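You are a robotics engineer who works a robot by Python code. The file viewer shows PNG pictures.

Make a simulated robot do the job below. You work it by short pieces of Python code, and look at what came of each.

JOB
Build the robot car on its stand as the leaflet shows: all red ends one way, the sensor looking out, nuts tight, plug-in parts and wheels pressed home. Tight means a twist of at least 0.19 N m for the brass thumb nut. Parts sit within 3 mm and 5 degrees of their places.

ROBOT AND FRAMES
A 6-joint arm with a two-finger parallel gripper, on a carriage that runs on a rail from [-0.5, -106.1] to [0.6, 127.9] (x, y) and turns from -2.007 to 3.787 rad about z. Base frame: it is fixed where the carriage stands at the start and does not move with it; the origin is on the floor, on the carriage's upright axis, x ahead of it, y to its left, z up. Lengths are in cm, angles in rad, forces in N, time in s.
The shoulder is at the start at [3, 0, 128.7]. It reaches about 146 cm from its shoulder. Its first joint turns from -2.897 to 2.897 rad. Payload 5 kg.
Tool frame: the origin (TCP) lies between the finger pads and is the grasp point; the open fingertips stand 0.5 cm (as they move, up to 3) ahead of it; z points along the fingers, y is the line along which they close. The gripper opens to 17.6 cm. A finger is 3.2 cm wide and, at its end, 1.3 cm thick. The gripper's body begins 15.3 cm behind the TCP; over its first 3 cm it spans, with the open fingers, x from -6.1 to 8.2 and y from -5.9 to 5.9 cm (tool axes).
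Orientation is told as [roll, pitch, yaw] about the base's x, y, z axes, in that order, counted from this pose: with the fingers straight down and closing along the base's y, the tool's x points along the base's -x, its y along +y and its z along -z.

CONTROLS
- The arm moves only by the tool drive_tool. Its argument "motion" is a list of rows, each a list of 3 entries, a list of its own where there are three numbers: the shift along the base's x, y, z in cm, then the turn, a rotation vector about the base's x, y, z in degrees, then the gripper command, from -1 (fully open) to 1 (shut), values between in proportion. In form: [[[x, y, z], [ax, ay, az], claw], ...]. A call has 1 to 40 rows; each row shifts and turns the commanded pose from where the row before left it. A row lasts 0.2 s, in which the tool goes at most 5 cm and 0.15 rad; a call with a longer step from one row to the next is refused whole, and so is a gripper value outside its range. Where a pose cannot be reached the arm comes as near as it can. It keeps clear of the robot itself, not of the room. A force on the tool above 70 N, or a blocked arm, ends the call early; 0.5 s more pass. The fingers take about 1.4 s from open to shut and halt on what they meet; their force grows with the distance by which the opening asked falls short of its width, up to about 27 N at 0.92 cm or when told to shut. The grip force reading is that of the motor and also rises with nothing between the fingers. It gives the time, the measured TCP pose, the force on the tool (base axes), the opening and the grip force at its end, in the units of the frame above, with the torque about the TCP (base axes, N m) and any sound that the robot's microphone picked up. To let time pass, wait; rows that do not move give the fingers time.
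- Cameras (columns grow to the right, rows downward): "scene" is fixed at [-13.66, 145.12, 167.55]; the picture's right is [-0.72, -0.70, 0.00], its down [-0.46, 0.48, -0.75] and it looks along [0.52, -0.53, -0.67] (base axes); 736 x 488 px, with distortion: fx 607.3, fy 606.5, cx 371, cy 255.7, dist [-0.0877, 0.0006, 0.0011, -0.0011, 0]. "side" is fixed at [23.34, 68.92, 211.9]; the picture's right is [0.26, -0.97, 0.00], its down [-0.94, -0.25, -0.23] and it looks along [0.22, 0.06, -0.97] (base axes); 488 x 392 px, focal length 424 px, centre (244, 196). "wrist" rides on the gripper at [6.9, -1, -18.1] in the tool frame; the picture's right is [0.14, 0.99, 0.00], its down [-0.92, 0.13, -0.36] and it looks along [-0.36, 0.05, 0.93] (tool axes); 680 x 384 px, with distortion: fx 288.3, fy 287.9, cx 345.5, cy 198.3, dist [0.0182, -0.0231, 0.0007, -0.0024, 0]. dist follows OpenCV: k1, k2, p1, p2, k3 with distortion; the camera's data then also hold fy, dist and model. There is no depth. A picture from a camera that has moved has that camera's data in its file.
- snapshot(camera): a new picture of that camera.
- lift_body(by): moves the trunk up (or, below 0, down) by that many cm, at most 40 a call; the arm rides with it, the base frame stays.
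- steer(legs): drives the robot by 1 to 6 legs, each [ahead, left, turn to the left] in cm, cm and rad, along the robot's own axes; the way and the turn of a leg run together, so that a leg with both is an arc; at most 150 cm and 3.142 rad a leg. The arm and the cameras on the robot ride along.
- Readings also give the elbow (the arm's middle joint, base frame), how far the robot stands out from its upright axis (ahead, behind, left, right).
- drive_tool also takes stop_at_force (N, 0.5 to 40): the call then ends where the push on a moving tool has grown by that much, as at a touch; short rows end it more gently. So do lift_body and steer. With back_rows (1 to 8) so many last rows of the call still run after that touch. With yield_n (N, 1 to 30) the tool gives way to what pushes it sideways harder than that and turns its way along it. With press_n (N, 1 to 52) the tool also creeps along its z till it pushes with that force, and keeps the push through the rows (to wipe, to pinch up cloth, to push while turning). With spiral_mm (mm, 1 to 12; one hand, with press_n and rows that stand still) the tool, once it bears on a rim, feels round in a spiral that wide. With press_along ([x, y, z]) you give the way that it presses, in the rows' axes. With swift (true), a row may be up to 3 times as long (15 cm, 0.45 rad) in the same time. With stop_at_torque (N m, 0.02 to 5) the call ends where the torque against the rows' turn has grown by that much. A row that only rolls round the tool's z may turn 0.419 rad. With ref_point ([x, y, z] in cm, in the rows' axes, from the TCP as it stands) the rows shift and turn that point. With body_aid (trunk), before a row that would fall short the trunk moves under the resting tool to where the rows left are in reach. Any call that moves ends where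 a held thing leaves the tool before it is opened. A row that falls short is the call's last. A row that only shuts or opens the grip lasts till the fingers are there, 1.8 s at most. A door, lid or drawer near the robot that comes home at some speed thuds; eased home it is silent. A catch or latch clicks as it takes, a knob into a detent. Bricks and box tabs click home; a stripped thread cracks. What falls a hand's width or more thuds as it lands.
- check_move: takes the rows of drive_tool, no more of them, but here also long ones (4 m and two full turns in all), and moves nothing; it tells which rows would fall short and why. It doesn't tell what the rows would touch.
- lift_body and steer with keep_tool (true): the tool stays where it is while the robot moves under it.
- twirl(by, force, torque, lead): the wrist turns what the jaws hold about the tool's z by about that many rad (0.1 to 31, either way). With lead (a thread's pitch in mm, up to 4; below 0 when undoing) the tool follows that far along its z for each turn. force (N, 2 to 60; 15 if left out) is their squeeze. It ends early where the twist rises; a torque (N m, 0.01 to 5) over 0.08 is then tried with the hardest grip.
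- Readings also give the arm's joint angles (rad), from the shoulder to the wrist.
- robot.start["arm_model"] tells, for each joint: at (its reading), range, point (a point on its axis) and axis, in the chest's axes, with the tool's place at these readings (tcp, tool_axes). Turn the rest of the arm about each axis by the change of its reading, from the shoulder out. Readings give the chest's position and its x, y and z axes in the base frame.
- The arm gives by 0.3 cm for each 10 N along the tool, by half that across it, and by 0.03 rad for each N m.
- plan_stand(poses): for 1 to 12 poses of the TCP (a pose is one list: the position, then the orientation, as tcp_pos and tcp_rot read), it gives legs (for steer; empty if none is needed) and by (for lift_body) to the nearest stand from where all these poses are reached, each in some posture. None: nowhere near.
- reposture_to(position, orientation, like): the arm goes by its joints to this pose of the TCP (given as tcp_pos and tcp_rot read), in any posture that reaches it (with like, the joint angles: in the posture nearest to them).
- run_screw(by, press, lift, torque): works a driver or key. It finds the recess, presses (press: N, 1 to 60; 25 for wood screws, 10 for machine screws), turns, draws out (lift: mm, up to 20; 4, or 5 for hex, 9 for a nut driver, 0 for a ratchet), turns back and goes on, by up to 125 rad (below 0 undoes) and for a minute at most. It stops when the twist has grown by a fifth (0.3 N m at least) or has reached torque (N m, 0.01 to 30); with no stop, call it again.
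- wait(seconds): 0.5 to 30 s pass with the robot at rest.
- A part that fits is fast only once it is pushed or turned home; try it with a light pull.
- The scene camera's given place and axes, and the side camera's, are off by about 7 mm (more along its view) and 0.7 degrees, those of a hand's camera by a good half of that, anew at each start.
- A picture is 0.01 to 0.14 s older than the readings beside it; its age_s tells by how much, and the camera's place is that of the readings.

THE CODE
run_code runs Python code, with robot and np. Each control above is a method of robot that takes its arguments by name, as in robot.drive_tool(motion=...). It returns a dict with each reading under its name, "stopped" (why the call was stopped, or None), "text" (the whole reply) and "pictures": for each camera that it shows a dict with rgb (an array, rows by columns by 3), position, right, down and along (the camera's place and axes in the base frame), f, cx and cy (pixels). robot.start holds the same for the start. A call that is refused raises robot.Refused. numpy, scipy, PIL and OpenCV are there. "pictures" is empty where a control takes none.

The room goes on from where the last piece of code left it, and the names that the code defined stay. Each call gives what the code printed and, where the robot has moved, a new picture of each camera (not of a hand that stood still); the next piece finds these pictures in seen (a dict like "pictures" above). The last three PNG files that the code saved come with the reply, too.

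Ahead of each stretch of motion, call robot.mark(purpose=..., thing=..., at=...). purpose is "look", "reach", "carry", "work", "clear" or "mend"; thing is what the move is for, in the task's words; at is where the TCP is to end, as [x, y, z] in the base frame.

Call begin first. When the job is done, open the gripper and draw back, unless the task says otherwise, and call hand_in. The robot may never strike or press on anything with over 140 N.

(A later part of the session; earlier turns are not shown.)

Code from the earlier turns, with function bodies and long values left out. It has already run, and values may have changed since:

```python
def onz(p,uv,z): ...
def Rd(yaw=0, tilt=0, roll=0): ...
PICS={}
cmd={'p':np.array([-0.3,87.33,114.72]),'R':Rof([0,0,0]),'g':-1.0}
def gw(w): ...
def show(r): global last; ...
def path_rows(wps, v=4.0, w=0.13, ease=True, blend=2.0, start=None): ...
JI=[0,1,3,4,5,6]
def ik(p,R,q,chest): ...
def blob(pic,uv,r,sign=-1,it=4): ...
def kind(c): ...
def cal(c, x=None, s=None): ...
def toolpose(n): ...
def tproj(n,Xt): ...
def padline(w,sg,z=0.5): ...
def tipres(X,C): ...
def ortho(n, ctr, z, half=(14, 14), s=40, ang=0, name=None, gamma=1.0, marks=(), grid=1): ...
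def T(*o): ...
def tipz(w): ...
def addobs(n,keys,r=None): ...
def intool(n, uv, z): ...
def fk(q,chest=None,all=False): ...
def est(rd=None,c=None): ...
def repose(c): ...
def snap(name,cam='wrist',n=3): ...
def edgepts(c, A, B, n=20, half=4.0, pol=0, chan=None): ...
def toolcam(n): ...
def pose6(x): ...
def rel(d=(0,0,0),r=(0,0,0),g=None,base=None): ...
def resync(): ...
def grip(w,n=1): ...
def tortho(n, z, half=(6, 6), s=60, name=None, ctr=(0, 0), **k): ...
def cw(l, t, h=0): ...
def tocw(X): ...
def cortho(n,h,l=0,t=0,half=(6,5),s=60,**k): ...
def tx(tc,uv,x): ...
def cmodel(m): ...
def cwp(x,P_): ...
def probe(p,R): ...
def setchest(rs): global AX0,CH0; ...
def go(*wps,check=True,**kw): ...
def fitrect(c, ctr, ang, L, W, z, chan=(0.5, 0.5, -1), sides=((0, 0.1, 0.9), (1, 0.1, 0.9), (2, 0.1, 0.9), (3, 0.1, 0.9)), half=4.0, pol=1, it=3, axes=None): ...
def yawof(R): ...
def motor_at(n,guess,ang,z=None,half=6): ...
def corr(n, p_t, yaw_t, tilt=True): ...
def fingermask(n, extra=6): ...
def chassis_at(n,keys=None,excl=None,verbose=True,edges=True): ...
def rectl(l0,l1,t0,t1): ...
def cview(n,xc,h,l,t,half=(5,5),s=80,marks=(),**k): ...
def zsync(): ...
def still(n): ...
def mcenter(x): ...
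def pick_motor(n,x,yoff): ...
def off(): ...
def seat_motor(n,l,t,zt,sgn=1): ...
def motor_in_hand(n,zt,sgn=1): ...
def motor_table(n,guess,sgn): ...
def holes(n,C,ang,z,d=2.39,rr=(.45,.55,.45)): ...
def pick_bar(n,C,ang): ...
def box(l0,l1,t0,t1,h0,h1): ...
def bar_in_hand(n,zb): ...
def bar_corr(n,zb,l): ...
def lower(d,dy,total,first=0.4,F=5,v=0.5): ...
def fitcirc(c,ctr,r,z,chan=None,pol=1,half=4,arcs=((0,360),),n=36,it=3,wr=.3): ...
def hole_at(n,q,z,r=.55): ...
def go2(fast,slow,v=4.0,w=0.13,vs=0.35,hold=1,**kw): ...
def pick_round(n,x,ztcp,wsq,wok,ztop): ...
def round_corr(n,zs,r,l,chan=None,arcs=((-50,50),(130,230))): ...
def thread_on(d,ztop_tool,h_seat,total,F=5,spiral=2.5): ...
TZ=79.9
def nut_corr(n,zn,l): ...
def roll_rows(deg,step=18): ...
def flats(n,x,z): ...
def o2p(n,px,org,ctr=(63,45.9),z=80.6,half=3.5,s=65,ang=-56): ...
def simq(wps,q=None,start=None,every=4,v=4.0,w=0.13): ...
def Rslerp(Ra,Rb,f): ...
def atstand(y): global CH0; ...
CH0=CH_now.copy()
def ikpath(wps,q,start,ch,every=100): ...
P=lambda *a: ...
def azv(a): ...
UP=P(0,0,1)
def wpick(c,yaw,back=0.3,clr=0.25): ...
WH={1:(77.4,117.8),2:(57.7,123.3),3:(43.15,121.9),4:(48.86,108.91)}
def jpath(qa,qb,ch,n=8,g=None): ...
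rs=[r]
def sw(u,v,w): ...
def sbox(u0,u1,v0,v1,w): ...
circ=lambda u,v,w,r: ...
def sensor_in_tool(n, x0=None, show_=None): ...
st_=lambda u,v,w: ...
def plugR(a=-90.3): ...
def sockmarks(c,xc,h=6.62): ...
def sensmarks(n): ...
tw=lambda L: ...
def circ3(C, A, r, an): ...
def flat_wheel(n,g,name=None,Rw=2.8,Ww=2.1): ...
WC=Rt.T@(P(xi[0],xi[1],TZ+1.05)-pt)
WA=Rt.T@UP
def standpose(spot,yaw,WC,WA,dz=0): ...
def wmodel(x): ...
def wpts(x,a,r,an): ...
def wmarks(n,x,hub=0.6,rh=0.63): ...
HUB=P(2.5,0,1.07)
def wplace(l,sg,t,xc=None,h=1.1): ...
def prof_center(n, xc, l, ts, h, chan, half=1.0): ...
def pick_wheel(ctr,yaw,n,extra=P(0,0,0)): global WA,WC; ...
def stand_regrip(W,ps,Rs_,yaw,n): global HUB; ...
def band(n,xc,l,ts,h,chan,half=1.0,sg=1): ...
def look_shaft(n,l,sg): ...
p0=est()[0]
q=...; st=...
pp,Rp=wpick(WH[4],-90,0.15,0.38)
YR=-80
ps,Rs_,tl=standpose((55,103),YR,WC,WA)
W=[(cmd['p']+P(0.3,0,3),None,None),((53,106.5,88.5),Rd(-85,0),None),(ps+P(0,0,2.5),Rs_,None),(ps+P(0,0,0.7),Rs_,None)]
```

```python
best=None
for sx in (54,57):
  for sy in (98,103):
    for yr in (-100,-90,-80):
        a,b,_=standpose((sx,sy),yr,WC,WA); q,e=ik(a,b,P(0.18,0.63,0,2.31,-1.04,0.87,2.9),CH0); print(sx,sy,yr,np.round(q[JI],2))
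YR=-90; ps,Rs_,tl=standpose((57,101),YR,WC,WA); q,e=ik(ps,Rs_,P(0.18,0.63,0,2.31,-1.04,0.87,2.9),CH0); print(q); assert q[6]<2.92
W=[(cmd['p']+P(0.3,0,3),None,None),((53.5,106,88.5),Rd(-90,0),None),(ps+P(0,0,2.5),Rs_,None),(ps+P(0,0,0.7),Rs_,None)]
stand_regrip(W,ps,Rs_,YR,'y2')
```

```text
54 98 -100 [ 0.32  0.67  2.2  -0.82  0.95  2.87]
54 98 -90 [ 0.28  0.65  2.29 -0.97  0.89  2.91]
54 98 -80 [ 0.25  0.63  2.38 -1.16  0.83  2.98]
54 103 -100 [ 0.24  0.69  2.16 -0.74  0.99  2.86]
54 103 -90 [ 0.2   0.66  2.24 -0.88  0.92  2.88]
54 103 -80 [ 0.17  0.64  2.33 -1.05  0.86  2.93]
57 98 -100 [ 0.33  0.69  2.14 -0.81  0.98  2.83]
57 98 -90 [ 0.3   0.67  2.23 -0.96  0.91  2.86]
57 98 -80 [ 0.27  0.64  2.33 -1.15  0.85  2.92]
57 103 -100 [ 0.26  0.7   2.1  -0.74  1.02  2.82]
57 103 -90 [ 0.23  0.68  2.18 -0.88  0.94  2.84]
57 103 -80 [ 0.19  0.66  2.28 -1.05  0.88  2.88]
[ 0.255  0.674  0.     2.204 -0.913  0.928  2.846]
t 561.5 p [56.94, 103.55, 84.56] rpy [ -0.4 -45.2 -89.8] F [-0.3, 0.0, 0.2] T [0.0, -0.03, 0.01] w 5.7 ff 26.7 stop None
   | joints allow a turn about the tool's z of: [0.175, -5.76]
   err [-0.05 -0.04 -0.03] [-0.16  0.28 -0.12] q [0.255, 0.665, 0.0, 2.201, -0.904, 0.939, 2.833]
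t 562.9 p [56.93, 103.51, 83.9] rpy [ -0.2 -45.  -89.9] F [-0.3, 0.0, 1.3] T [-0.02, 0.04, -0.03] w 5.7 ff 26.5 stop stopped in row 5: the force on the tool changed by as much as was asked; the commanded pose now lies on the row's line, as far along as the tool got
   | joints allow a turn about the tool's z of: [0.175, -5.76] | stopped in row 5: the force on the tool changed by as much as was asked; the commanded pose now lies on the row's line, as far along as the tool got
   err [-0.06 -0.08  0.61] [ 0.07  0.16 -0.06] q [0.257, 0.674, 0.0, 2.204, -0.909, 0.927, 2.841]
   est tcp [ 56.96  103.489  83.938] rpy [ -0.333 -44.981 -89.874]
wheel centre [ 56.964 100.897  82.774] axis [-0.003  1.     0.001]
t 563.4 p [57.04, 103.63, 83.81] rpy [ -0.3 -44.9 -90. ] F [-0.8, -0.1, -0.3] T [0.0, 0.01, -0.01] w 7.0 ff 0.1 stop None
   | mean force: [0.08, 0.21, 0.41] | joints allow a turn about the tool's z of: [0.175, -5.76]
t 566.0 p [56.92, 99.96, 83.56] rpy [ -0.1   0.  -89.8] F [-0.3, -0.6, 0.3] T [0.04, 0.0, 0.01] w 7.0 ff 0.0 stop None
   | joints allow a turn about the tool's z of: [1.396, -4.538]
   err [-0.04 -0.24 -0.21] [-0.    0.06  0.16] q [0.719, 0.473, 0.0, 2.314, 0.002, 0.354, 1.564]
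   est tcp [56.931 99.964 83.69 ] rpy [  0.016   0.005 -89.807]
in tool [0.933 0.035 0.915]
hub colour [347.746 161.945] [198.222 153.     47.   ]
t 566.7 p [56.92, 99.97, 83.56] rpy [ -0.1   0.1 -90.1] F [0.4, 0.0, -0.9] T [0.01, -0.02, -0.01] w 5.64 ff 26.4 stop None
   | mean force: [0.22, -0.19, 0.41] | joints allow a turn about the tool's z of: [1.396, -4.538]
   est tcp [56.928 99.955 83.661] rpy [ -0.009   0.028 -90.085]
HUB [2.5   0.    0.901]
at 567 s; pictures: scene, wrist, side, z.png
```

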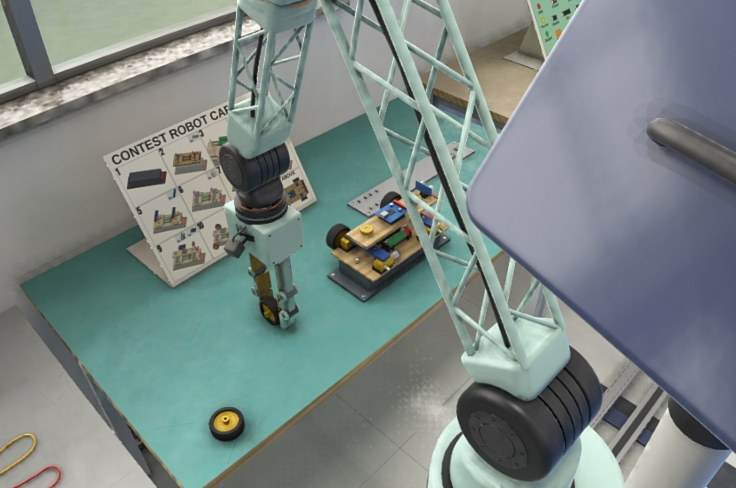

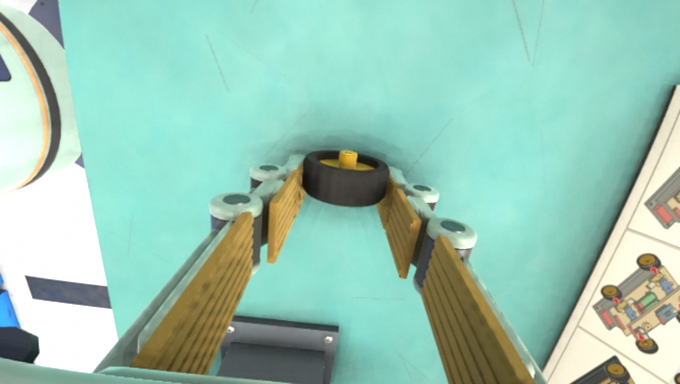

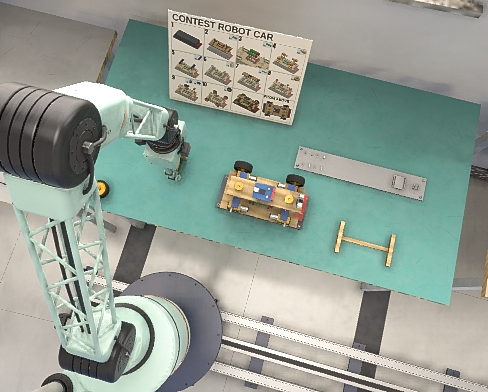

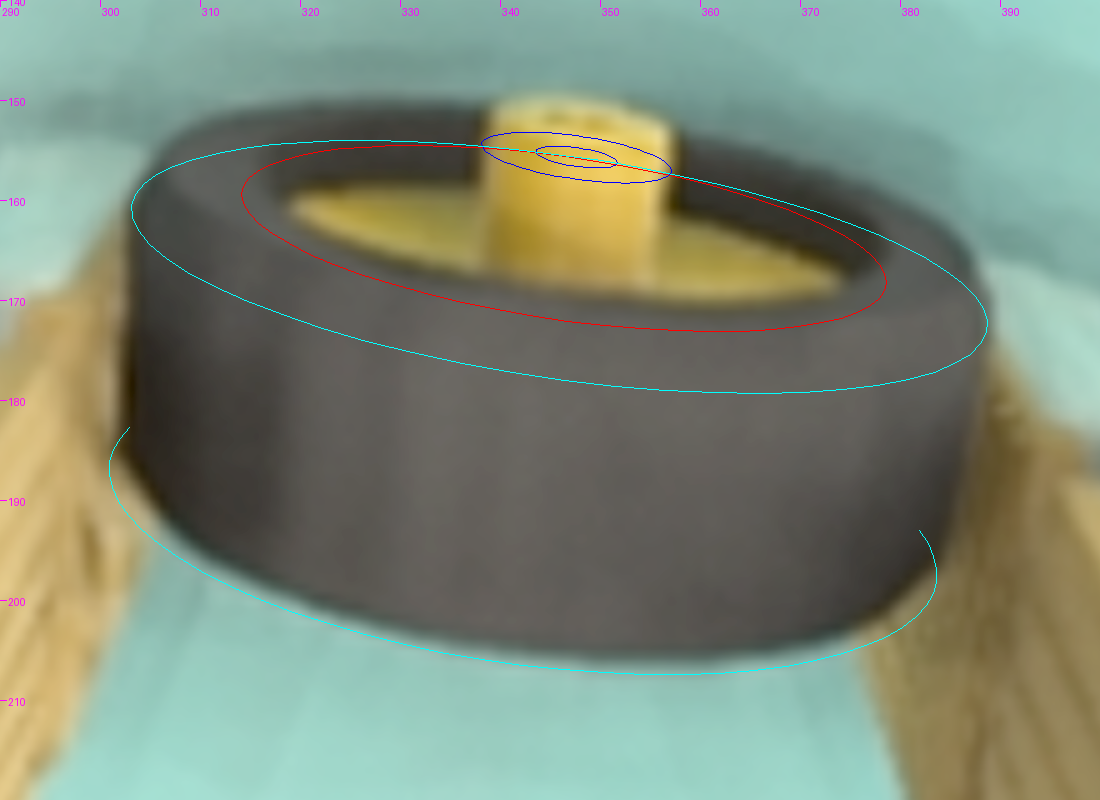

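```python
HUB[0]=2.7
ph,Rh=wplace(8.3,-1,7.9,xc=(52.9,71.23,-90.25),h=1.15); print(ph)
robot.mark(purpose='carry',thing='wheel',at=list(np.round(ph+P(1.8,0,0),2)))
W=[(cmd['p']+P(-0.5,0,4),None,None),((44,90,92),Rd(-150),None),((40.8,72,90.5),Rh,None),(ph+P(-2.0,0.3,0.3),Rh,None)]
simq(W+[(ph,Rh,None)],every=4)
go2(W,[(ph,Rh,None)],v=3.8,vs=0.6,hold=2); rs.append(last)
xc,dl,dh,ht=look_shaft('y3',8.3,-1); print(dl,dh,ht)
```

```text
[42.264 62.976 87.451]
0 [ 56.7 100.2  85.6] [ 0.72  0.44  2.31 -0.    0.39  1.57]  
4 [51.5 96.1 89.5] [ 0.8   0.33  2.38 -0.    0.43  1.91]  
8 [45.3 91.1 91.6] [ 0.93  0.24  2.47 -0.    0.43  2.3 ]  
12 [41.8 77.6 91. ] [ 1.24  0.27  2.45 -0.    0.43  2.46]  
16 [40.5 63.2 87.7] [ 1.49  0.39  2.32 -0.    0.43  2.37]  
17 [42.3 63.  87.5] [ 1.47  0.41  2.29 -0.    0.44  2.39]  
max joint step 0.11
t 571.8 p [42.19, 62.96, 87.3] rpy [ -0.2   0.6 179.6] F [-0.6, 0.4, 0.2] T [-0.01, 0.0, 0.0] w 5.64 ff 26.5 stop None
   | mean force: [0.08, 0.08, -0.25] | joints allow a turn about the tool's z of: [0.524, -5.411]
   err [ 0.02 -0.13 -0.07] q [1.478, 0.414, 0.0, 2.293, 0.017, 0.429, 2.374]
   est tcp [42.261 62.814 87.358] rpy [ -0.129   0.518 179.546]
   chassis [ 52.877  71.151 -90.07 ] [] 13 rms 0.12
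hub l,t,h [ 8.366 -7.898  1.081] shaft (8.32, 0.56) hub seen (8.361, 1.19) ends [-12.01  12.  ] axis tilt 0.52
-0.04100000000000037 0.0686047566866761 7.898057768649429
at 572 s; pictures: scene, wrist, side, o.png
```

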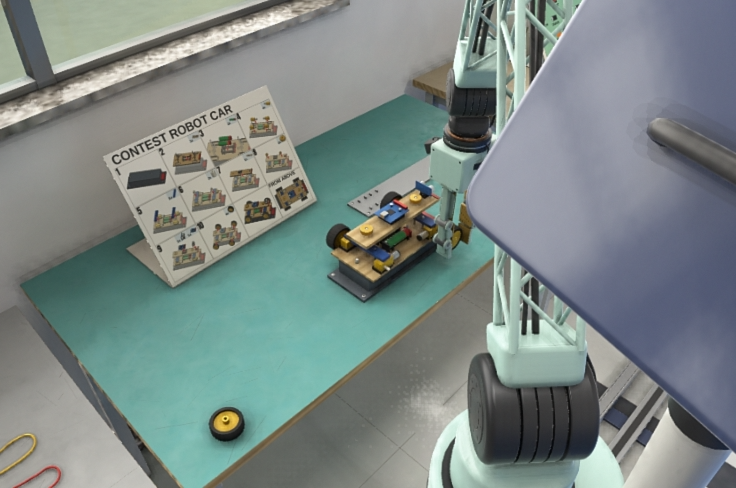

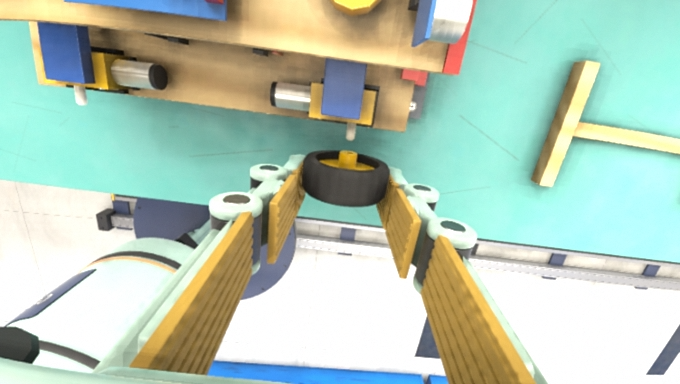

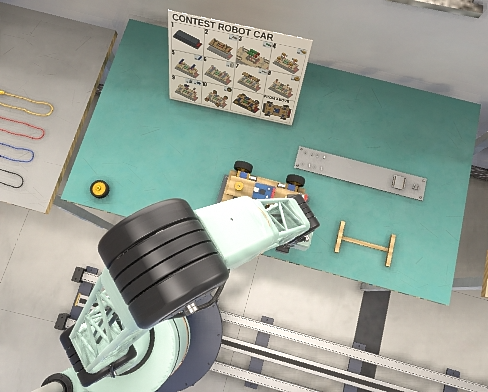

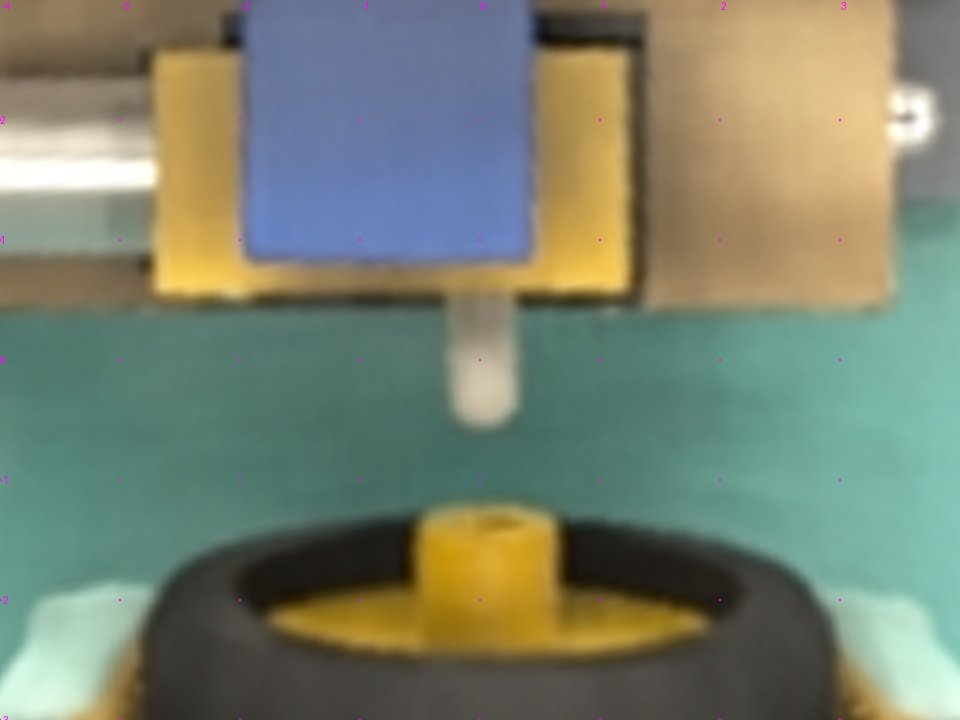

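```python
robot.mark(purpose='work',thing='wheel',at=[44.05,62.9,87.4])
p0=est()[0]
d=P(0,0.035,0.045)
r=go(rel(d+P(0.5,0,0)),rel(d+P(2.2,0,0)),v=0.2,ease=False,stop_at_force=4); rs.append(last)
print('moved',est()[0]-p0); resync()
xc,dl,dh,ht=look_shaft('y4',8.3,-1); print(dl,dh,ht)
if ht<7.04 and abs(dl)<0.08:
    p0=est()[0]
    r=go(rel(P(1.6,0,0)),v=0.16,ease=False,stop_at_force=14); rs.append(last)
    print('moved',est()[0]-p0); resync()
    xc,dl,dh,ht=look_shaft('y5',8.3,-1); print(dl,dh,ht)
```

```text
t 574.6 p [44.12, 62.89, 87.34] rpy [ -0.2   0.1 179.5] F [1.2, 0.3, 1.3] T [0.05, 0.02, -0.04] w 5.64 ff 26.5 stop stopped in row 12: the force on the tool changed by as much as was asked; the commanded pose now lies on the row's line, as far along as the tool got
   | joints allow a turn about the tool's z of: [0.524, -5.411] | heard: snap | stopped in row 12: the force on the tool changed by as much as was asked; the commanded pose now lies on the row's line, as far along as the tool got
   err [-0.34 -0.12 -0.16] [ 0.23 -0.06 -0.24] q [1.454, 0.426, 0.0, 2.264, 0.01, 0.454, 2.405]
moved [1.741 0.075 0.043]
   est tcp [43.995 62.912 87.399] rpy [ -0.272   0.08  179.549]
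   chassis [ 52.789  71.214 -90.263] [] 13 rms 0.12
hub l,t,h [ 8.347 -6.055  1.102] shaft (8.325, 1.17) hub seen (8.337, 1.22) ends [-11.96  12.01] axis tilt 0.08
-0.012000000000000455 0.04774419613515013 6.054613739346628
t 576.1 p [44.16, 62.93, 87.4] rpy [ -0.2  -0.1 179.5] F [-1.7, -0.6, 0.5] T [-0.03, -0.02, -0.05] w 5.64 ff 26.6 stop stopped in row 5: the force on the tool changed by as much as was asked; the commanded pose now lies on the row's line, as far along as the tool got
   | joints allow a turn about the tool's z of: [0.524, -5.411] | stopped in row 5: the force on the tool changed by as much as was asked; the commanded pose now lies on the row's line, as far along as the tool got
   err [-1.46  0.01 -0.03] [-0.03  0.12 -0.01] q [1.452, 0.428, 0.0, 2.262, 0.007, 0.456, 2.409]
moved [ 0.067  0.026 -0.021]
   est tcp [44.096 62.914 87.395] rpy [ -0.266  -0.047 179.542]
   chassis [ 52.868  71.216 -90.181] [] 13 rms 0.09
hub l,t,h [ 8.339 -6.047  1.092] shaft (8.325, 1.17) hub seen (8.334, 1.23) ends [-11.95  12.01] axis tilt -0.05
-0.009000000000000341 0.05828560066985622 6.046685449605746
at 576 s; pictures: scene, wrist, side, o.png
```

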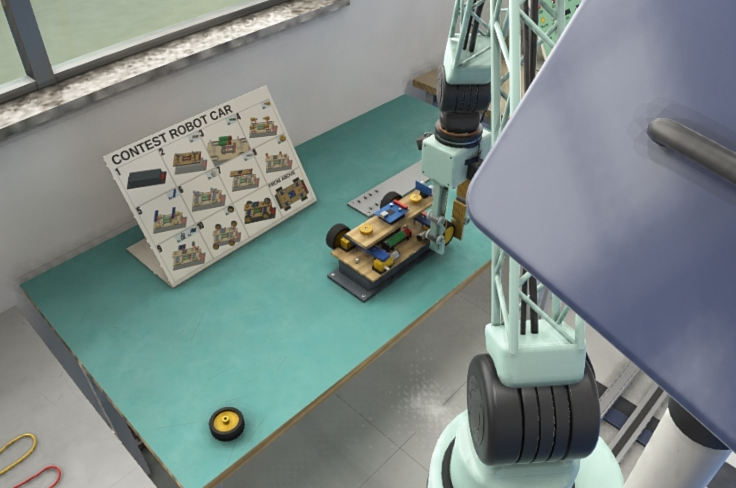

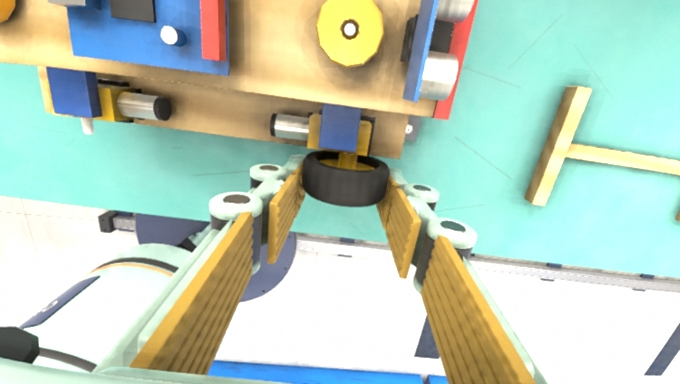

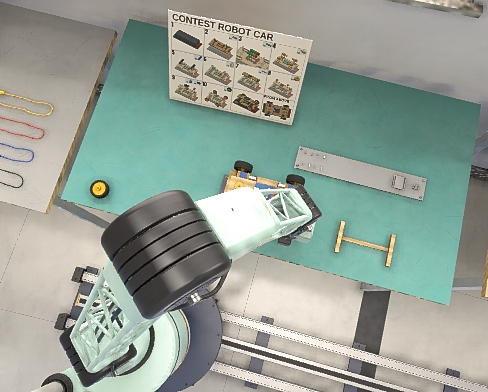

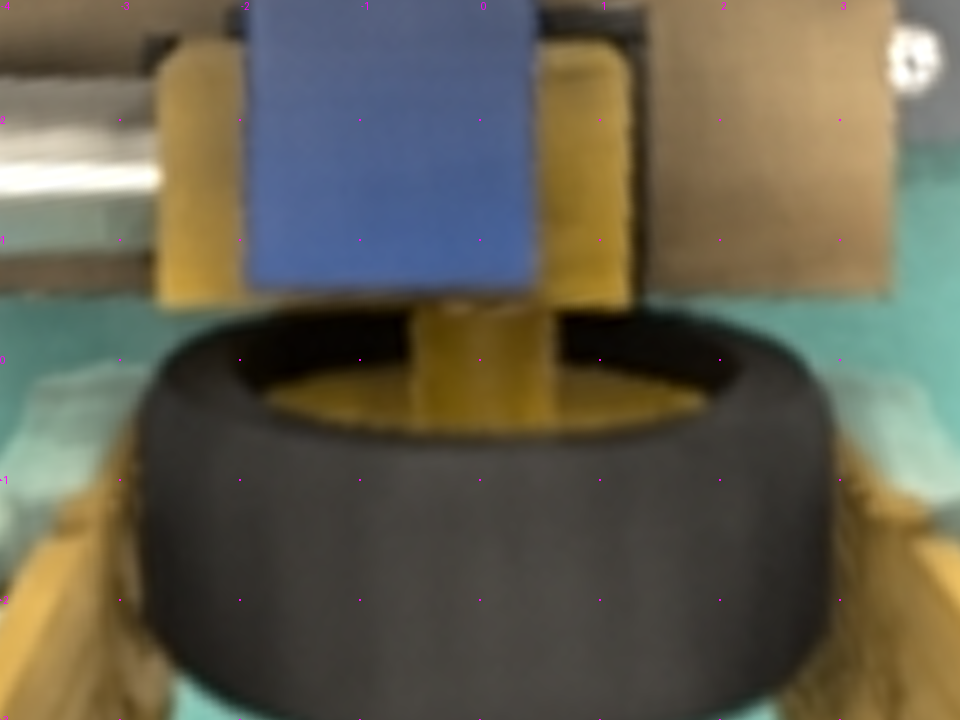

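```python
p0=est()[0]
r=go(rel(P(-0.6,0,0)),v=0.08,ease=False,stop_at_force=5); print('moved',est()[0]-p0); resync()
xc,dl,dh,ht=look_shaft('y6',8.3,-1)
assert r['stopped'] and ht<6.15
c=cal('y1b'); print('last wheel',onz(c,blob(PICS['y1b'],(298.5,45),2.5),82.6))
robot.mark(purpose='clear',thing='wheel',at=[43.2,62.9,94.4])
grip(7.4)
YP=-62; pp,Rp=wpick((43.18,122.05),YP,0.15,0.38); print(pp)
robot.mark(purpose='reach',thing='wheel',at=list(np.round(pp,2)))
W=[(cmd['p']+P(-0.8,0,7),None,None),((44,90,97),Rd(-120,-10),gw(7.6)),((46,111,93),Rd(-70,-38),None),(pp-4.0*Rp[:,2]+1.0*UP,Rp,None)]
go(*W,v=4.0,hold=2); rs.append(last)
snap('z0')
xt,xb,xi=flat_wheel('z0',(43.18,122.05),'/tmp/z.png')
```

```text
t 577.7 p [44.04, 62.96, 87.31] rpy [ -0.3  -0.1 179.5] F [0.7, 0.4, -0.5] T [0.02, -0.01, -0.09] w 5.64 ff 26.6 stop stopped in row 6: the force on the tool changed by as much as was asked; the commanded pose now lies on the row's line, as far along as the tool got
   | joints allow a turn about the tool's z of: [0.524, -5.411] | stopped in row 6: the force on the tool changed by as much as was asked; the commanded pose now lies on the row's line, as far along as the tool got
   err [ 0.55  0.01 -0.09] [ 0.01 -0.01 -0.09] q [1.452, 0.426, 0.0, 2.264, 0.009, 0.454, 2.407]
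moved [-0.051  0.046  0.011]
   est tcp [44.007 62.957 87.41 ] rpy [ -0.264   0.019 179.536]
   chassis [ 52.808  71.236 -90.356] [] 13 rms 0.11
hub l,t,h [ 8.335 -6.049  1.11 ] shaft (8.32, 1.18) hub seen (8.325, 1.22) ends [-11.96  12.01] axis tilt 0.02
last wheel [ 43.279 122.308  82.6  ]
t 578.9 p [43.92, 62.8, 87.61] rpy [ -0.2  -0.1 179.5] F [-0.1, 0.6, -0.5] T [-0.02, -0.01, -0.01] w 7.37 ff 0.1 stop None
   | mean force: [0.28, 0.11, -1.1] | joints allow a turn about the tool's z of: [0.524, -5.411]
[ 43.689 121.093  83.476]
t 583.9 p [45.13, 118.73, 87.43] rpy [  0.   44.8 -61.8] F [-0.8, 0.5, -0.1] T [-0.02, 0.04, 0.02] w 7.6 ff 0.1 stop None
   | mean force: [0.11, 0.72, 0.01] | joints allow a turn about the tool's z of: [2.793, -3.142]
   err [0.11 0.13 0.13] [-0.17 -0.09  0.18] q [0.756, 0.572, 0.0, 2.353, 0.883, 0.908, 0.237]
   est tcp [ 45.108 118.719  87.408] rpy [  0.021  44.823 -61.811]
   top [ 43.175 122.225   2.854] 0.18 bottom [ 43.14  122.317   2.801] 0.35 rim [ 43.124 122.306   2.153] 0.08
at 584 s; pictures: scene, wrist, side, o.png, z.png
```

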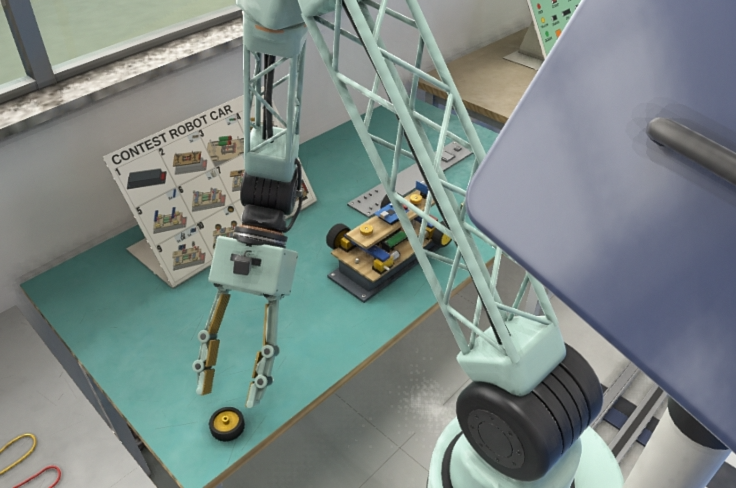

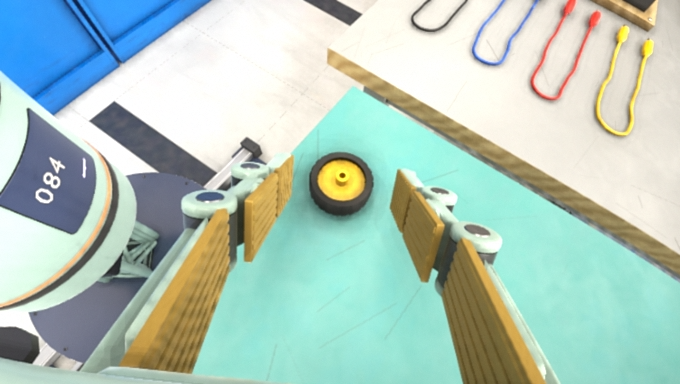

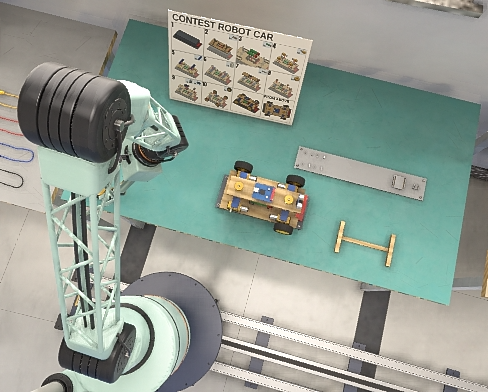

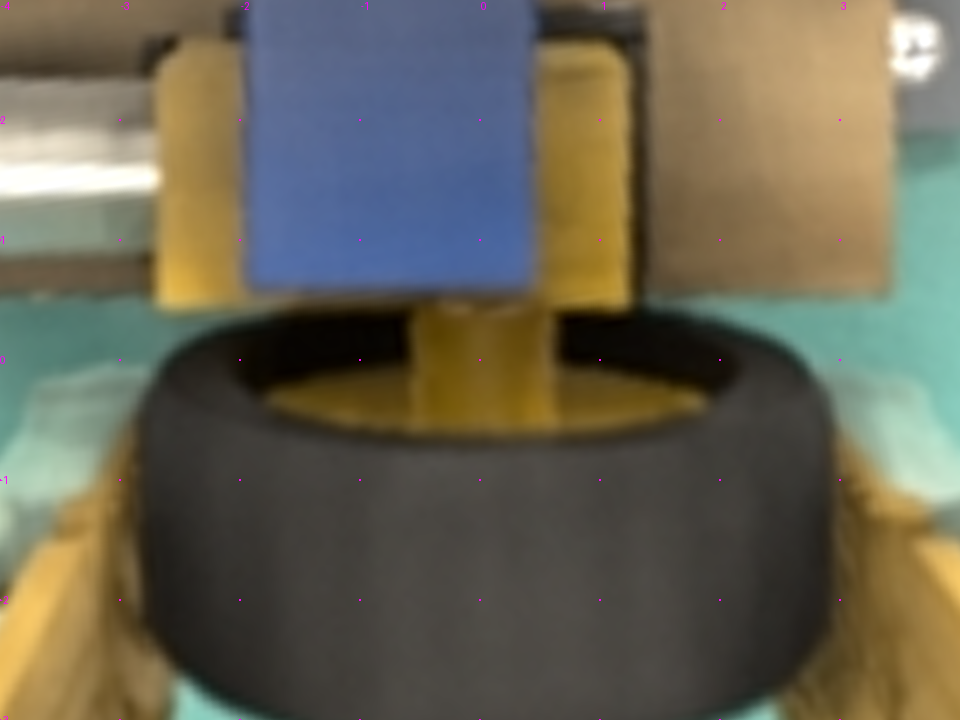

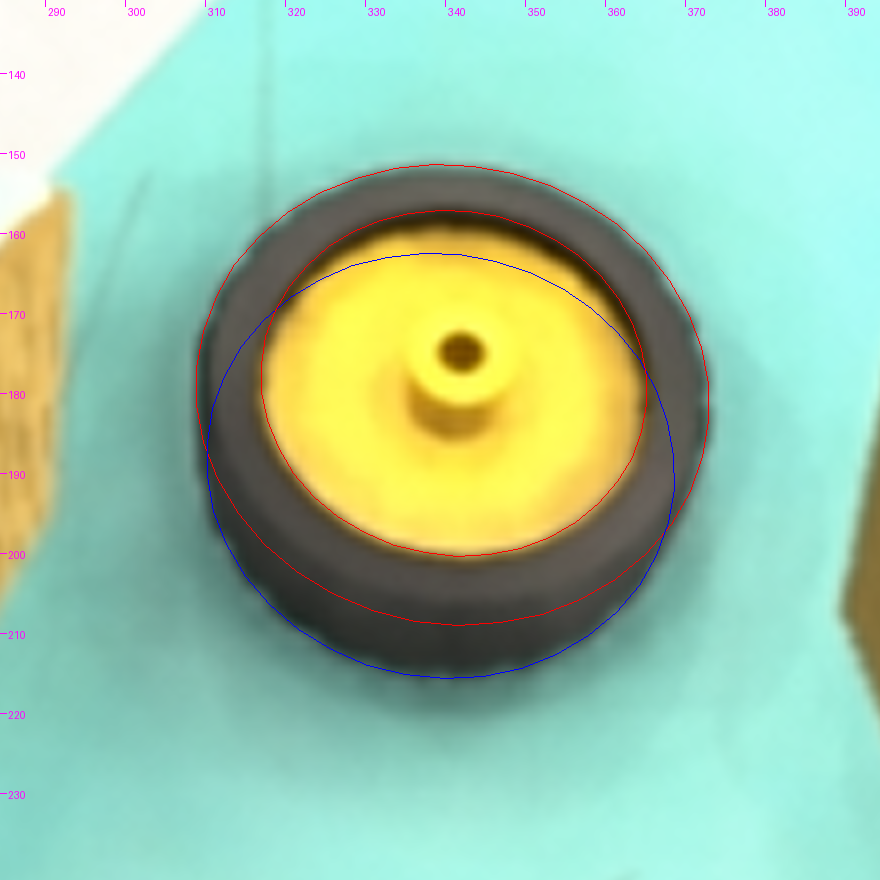

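```python
pick_wheel((43.13,122.31),YP,'z1',P(0.03,0,-0.03))
YR=-90; ps,Rs_,tl=standpose((57,101),YR,WC,WA)
W=[(cmd['p']+P(0.3,-0.3,3),None,None),((51,112,89),Rd(-78,0),None),(ps+P(0,0,2.5),Rs_,None),(ps+P(0,0,0.7),Rs_,None)]
simq(W,every=3,w=0.1)
stand_regrip(W,ps,Rs_,YR,'z2')
```

```text
t 586.2 p [43.61, 121.22, 83.46] rpy [ -0.1  45.3 -61.8] F [0.0, 0.2, -0.1] T [-0.03, -0.03, 0.0] w 6.86 ff 0.1 stop None
   | joints allow a turn about the tool's z of: [2.793, -3.142]
   err [-0.06 -0.13  0.01] [0.21 0.16 0.28] q [0.71, 0.641, 0.0, 2.391, 0.998, 0.843, 0.129]
   est tcp [ 43.654 121.235  83.438] rpy [ -0.014  45.172 -61.767]
   top [ 43.242 122.145   2.854] 0.19 bottom [ 43.218 122.209   2.801] 0.47 rim [ 43.214 122.24    2.15 ] 0.16
back 0.15102906723848136 side -0.0875666949436837 z 0.3444174660723007
t 587.0 p [43.61, 121.19, 83.5] rpy [  0.1  45.3 -61.8] F [0.0, -0.4, 0.6] T [0.0, -0.01, 0.0] w 5.72 ff 26.7 stop None
   | mean force: [0.13, -0.06, 0.12] | joints allow a turn about the tool's z of: [2.793, -3.142]
   est tcp [ 43.585 121.22   83.459] rpy [ -0.039  45.194 -61.814]
[ 43.061 122.226   2.163] 0.16
wheel centre / axis in tool [-0.981  0.015  2.572] [ 0.709 -0.    -0.705]
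0 [ 43.8 121.2  85.1] [0.71 0.61 2.39 0.97 0.86 0.17]  
3 [ 45.9 118.5  87.2] [0.67 0.48 2.39 0.85 0.71 0.43]  
6 [ 48.4 115.4  88. ] [0.59 0.39 2.39 0.59 0.53 0.85]  
9 [ 50.8 112.3  88.9] [0.49 0.35 2.37 0.06 0.43 1.53]  
12 [ 52.9 109.3  88.2] [ 0.38  0.4   2.33 -0.49  0.53  2.2 ]  
15 [ 55.  106.3  87.2] [ 0.3   0.51  2.27 -0.77  0.74  2.59]  
18 [ 57.  103.5  86.3] [ 0.26  0.63  2.2  -0.89  0.95  2.8 ]  
19 [ 57.  103.5  84.6] [ 0.26  0.66  2.21 -0.91  0.93  2.83]  
max joint step 0.26
t 591.5 p [56.76, 103.31, 84.49] rpy [ -0.1 -44.8 -89.6] F [-0.2, 0.7, -0.2] T [0.0, -0.03, 0.04] w 5.72 ff 26.6 stop None
   | joints allow a turn about the tool's z of: [0.175, -5.76]
   err [-0.22 -0.2  -0.07] [-0.01  0.04  0.41] q [0.258, 0.66, 0.0, 2.213, -0.916, 0.925, 2.836]
t 592.9 p [56.77, 103.42, 83.85] rpy [ -0.2 -44.6 -89.4] F [-0.6, -0.2, -0.3] T [0.01, 0.0, -0.03] w 5.72 ff 26.6 stop stopped in row 5: the force on the tool changed by as much as was asked; the commanded pose now lies on the row's line, as far along as the tool got
   | joints allow a turn about the tool's z of: [0.175, -5.76] | stopped in row 5: the force on the tool changed by as much as was asked; the commanded pose now lies on the row's line, as far along as the tool got
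   err [-0.21 -0.09  0.59] [0.22 0.12 0.44] q [0.258, 0.67, 0.0, 2.213, -0.92, 0.916, 2.843]
   est tcp [ 56.873 103.367  83.878] rpy [ -0.199 -44.61  -89.423]
wheel centre [ 56.904 100.862  82.736] axis [-0.008  1.     0.003]
t 593.5 p [56.77, 103.42, 83.85] rpy [ -0.2 -44.6 -89.4] F [-0.2, 0.3, 0.0] T [-0.01, -0.02, 0.03] w 7.0 ff 0.1 stop None
   | mean force: [-0.36, 0.22, 0.02] | joints allow a turn about the tool's z of: [0.175, -5.76]
t 595.9 p [56.63, 100.12, 83.64] rpy [  0.2   0.1 -89.8] F [-0.5, -1.0, -0.8] T [0.05, -0.05, 0.01] w 7.0 ff 0.1 stop None
   | joints allow a turn about the tool's z of: [1.396, -4.538]
   err [-0.27 -0.04 -0.1 ] [ 0.06 -0.17  0.22] q [0.717, 0.471, 0.0, 2.32, 0.002, 0.349, 1.567]
   est tcp [ 56.695 100.1    83.693] rpy [  0.106   0.036 -89.827]
in tool [0.761 0.21  0.958]
hub colour [350.047 164.717] [204.667 157.889  45.222]
t 596.6 p [56.63, 100.13, 83.63] rpy [  0.2   0.1 -89.8] F [1.1, 0.6, -0.2] T [0.02, -0.01, -0.01] w 5.63 ff 26.7 stop None
   | mean force: [0.06, 0.01, -0.11] | joints allow a turn about the tool's z of: [1.396, -4.538]
   est tcp [ 56.693 100.109  83.69 ] rpy [  0.109   0.063 -89.826]
HUB [2.5  0.   0.93]
at 597 s; pictures: scene, wrist, side, z.png
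```

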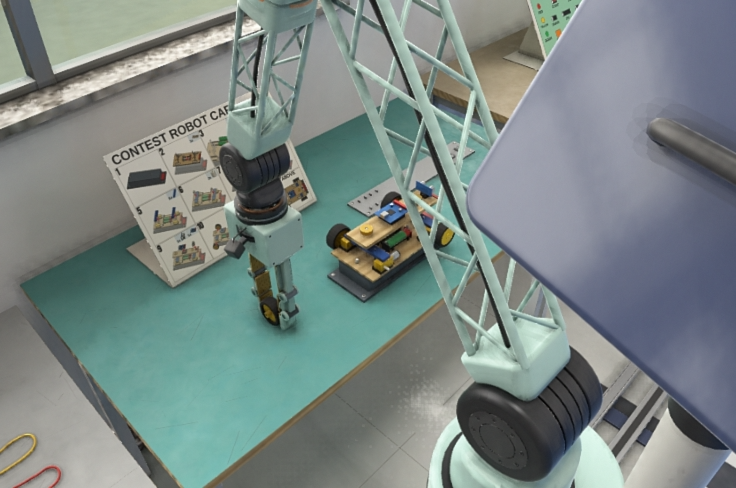

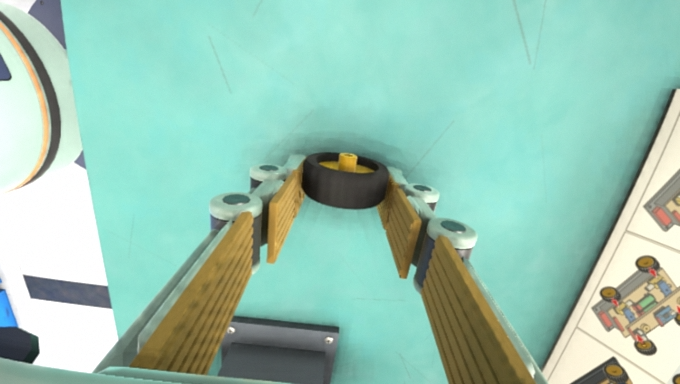

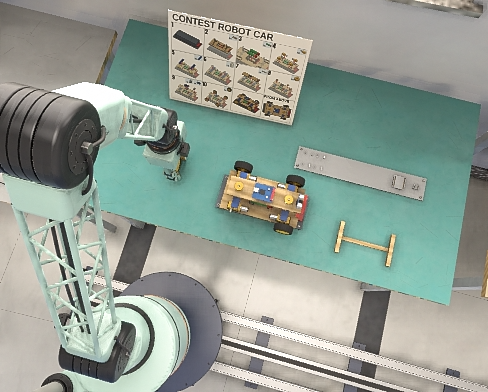

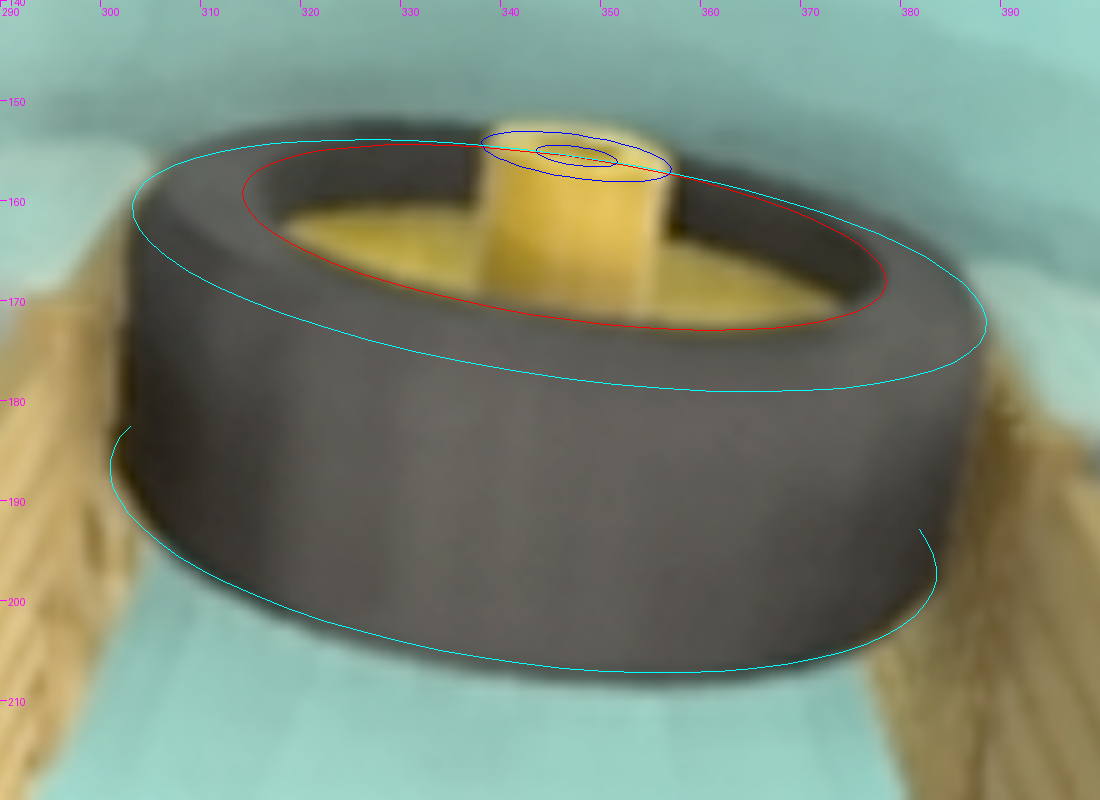

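```python
ph,Rh=wplace(-8.3,-1,7.9,xc=(52.85,71.25,-90.25),h=1.17); print(ph)
robot.mark(purpose='carry',thing='wheel',at=list(np.round(ph+P(1.8,0,0),2)))
W=[(cmd['p']+P(-0.5,0,4),None,None),((45,92,92),Rd(-150),None),((41.2,83,89.5),Rh,None),(ph+P(-1.7,0.2,0.2),Rh,None)]
simq(W+[(ph,Rh,None)],every=4)
go2(W,[(ph,Rh,None)],v=3.8,vs=0.6,hold=2); rs.append(last)
xc,dl,dh,ht=look_shaft('z3',-8.3,-1); print(dl,dh,ht)
```

```text
[42.486 79.595 87.5  ]
0 [ 56.7 100.2  85.5] [ 0.72  0.44  2.31 -0.    0.39  1.57]  
4 [51.8 96.9 89.4] [ 0.78  0.33  2.38 -0.    0.43  1.93]  
8 [46.2 92.8 91.6] [ 0.88  0.25  2.46 -0.    0.43  2.35]  
12 [42. 85. 90.] [ 1.08  0.25  2.51 -0.    0.38  2.66]  
15 [42.5 79.6 87.5] [ 1.19  0.33  2.48 -0.    0.33  2.67]  
max joint step 0.11
t 600.9 p [42.45, 79.32, 87.57] rpy [   0.     0.2 -179.9] F [-0.1, 0.8, -0.4] T [0.0, 0.0, 0.0] w 5.63 ff 26.7 stop None
   | mean force: [0.45, 0.18, -0.23] | joints allow a turn about the tool's z of: [0.349, -5.585]
   err [ 0.   -0.25  0.16] q [1.199, 0.325, 0.0, 2.482, 0.003, 0.332, 2.656]
   est tcp [42.509 79.325 87.655] rpy [   0.022    0.183 -179.913]
   chassis [ 52.82   71.196 -90.484] [] 20 rms 0.12
hub l,t,h [-8.066 -7.877  1.333] shaft (-8.27, 0.56) hub seen (-8.061, 1.19) ends [-12.    12.01] axis tilt 0.18
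-0.20899999999999963 -0.18276474487158234 7.876802599065404
at 601 s; pictures: scene, wrist, side, o.png
```

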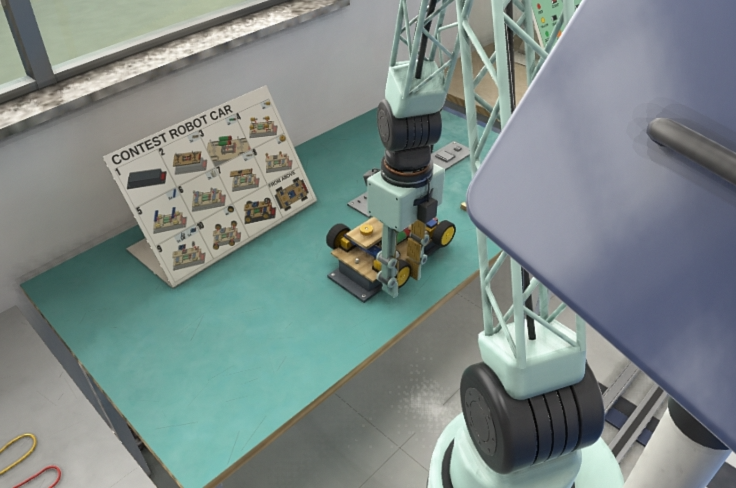

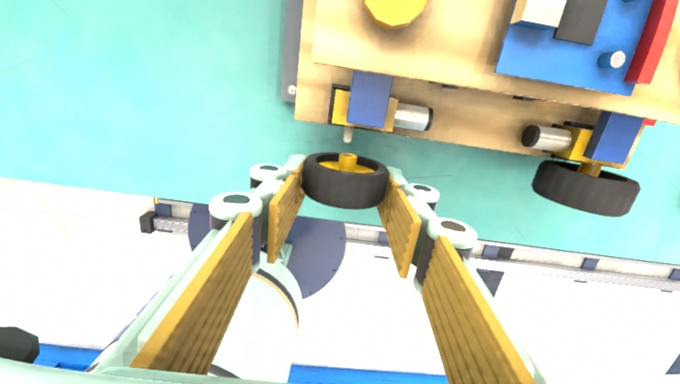

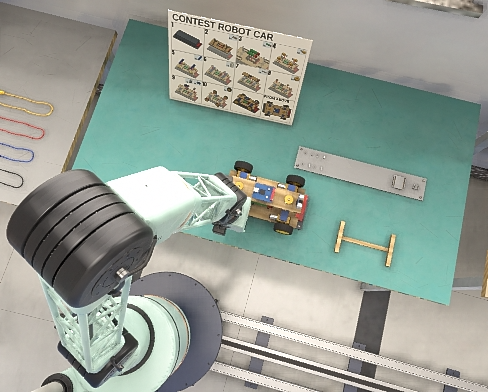

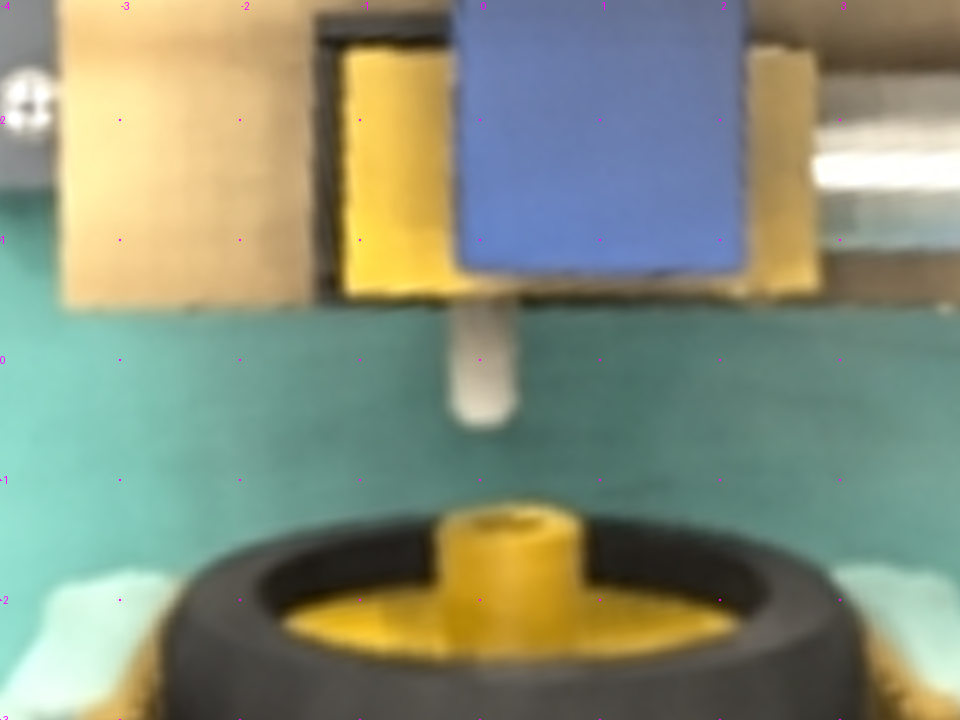

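```python
robot.mark(purpose='work',thing='wheel',at=[44.35,79.55,87.45])
p0=est()[0]
r=go(rel(P(0.55,0.18,-0.17),(0,0,-0.4)),v=0.2,ease=False,hold=1,stop_at_force=4); rs.append(last)
print('moved',est()[0]-p0)
xc,dl,dh,ht=look_shaft('z4',-8.3,-1); print(dl,dh,ht)
if abs(dl)<0.06 and abs(dh-0.03)<0.08 and not r['stopped']:
    p0=est()[0]
    r=go(rel(P(2.0,0,0)),v=0.16,ease=False,stop_at_force=12); rs.append(last)
    print('moved',est()[0]-p0); resync()
    xc,dl,dh,ht=look_shaft('z5',-8.3,-1); print(dl,dh,ht)
```

```text
t 602.2 p [42.9, 79.52, 87.4] rpy [  0.2   0.2 179.6] F [-0.4, -1.2, -0.7] T [-0.01, -0.01, -0.01] w 5.63 ff 26.7 stop None
   | joints allow a turn about the tool's z of: [0.349, -5.585]
   err [-0.14 -0.26  0.07] [-0.17 -0.17  0.21] q [1.189, 0.333, 0.0, 2.477, -0.002, 0.33, 2.681]
moved [ 0.459  0.204 -0.231]
   est tcp [42.955 79.538 87.437] rpy [  0.106   0.094 179.527]
   chassis [ 52.782  71.178 -90.543] [] 21 rms 0.09
hub l,t,h [-8.268 -7.404  1.111] shaft (-8.285, 0.57) hub seen (-8.263, 1.19) ends [-12.    12.07] axis tilt 0.09
-0.02200000000000024 0.03872670482798801 7.404493498336934
t 605.2 p [44.31, 79.63, 87.36] rpy [  0.2   0.2 179.6] F [-1.3, 0.1, 3.9] T [0.03, 0.05, 0.06] w 5.63 ff 26.5 stop stopped in row 12: the force on the tool changed by as much as was asked; the commanded pose now lies on the row's line, as far along as the tool got
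   | joints allow a turn about the tool's z of: [0.349, -5.585] | heard: snap | stopped in row 12: the force on the tool changed by as much as was asked; the commanded pose now lies on the row's line, as far along as the tool got
   err [-0.73 -0.15  0.03] [-0.17 -0.17  0.21] q [1.175, 0.342, 0.0, 2.452, -0.002, 0.346, 2.693]
moved [1.391 0.052 0.045]
   est tcp [44.319 79.59  87.43 ] rpy [  0.081   0.112 179.61 ]
   chassis [ 52.807  71.209 -90.591] [] 23 rms 0.1
hub l,t,h [-8.3   -6.072  1.105] shaft (-8.305, 1.21) hub seen (-8.295, 1.23) ends [-11.99  11.98] axis tilt 0.11
-0.009999999999999787 0.044728692967944905 6.072352143952588
at 605 s; pictures: scene, wrist, side, o.png
```

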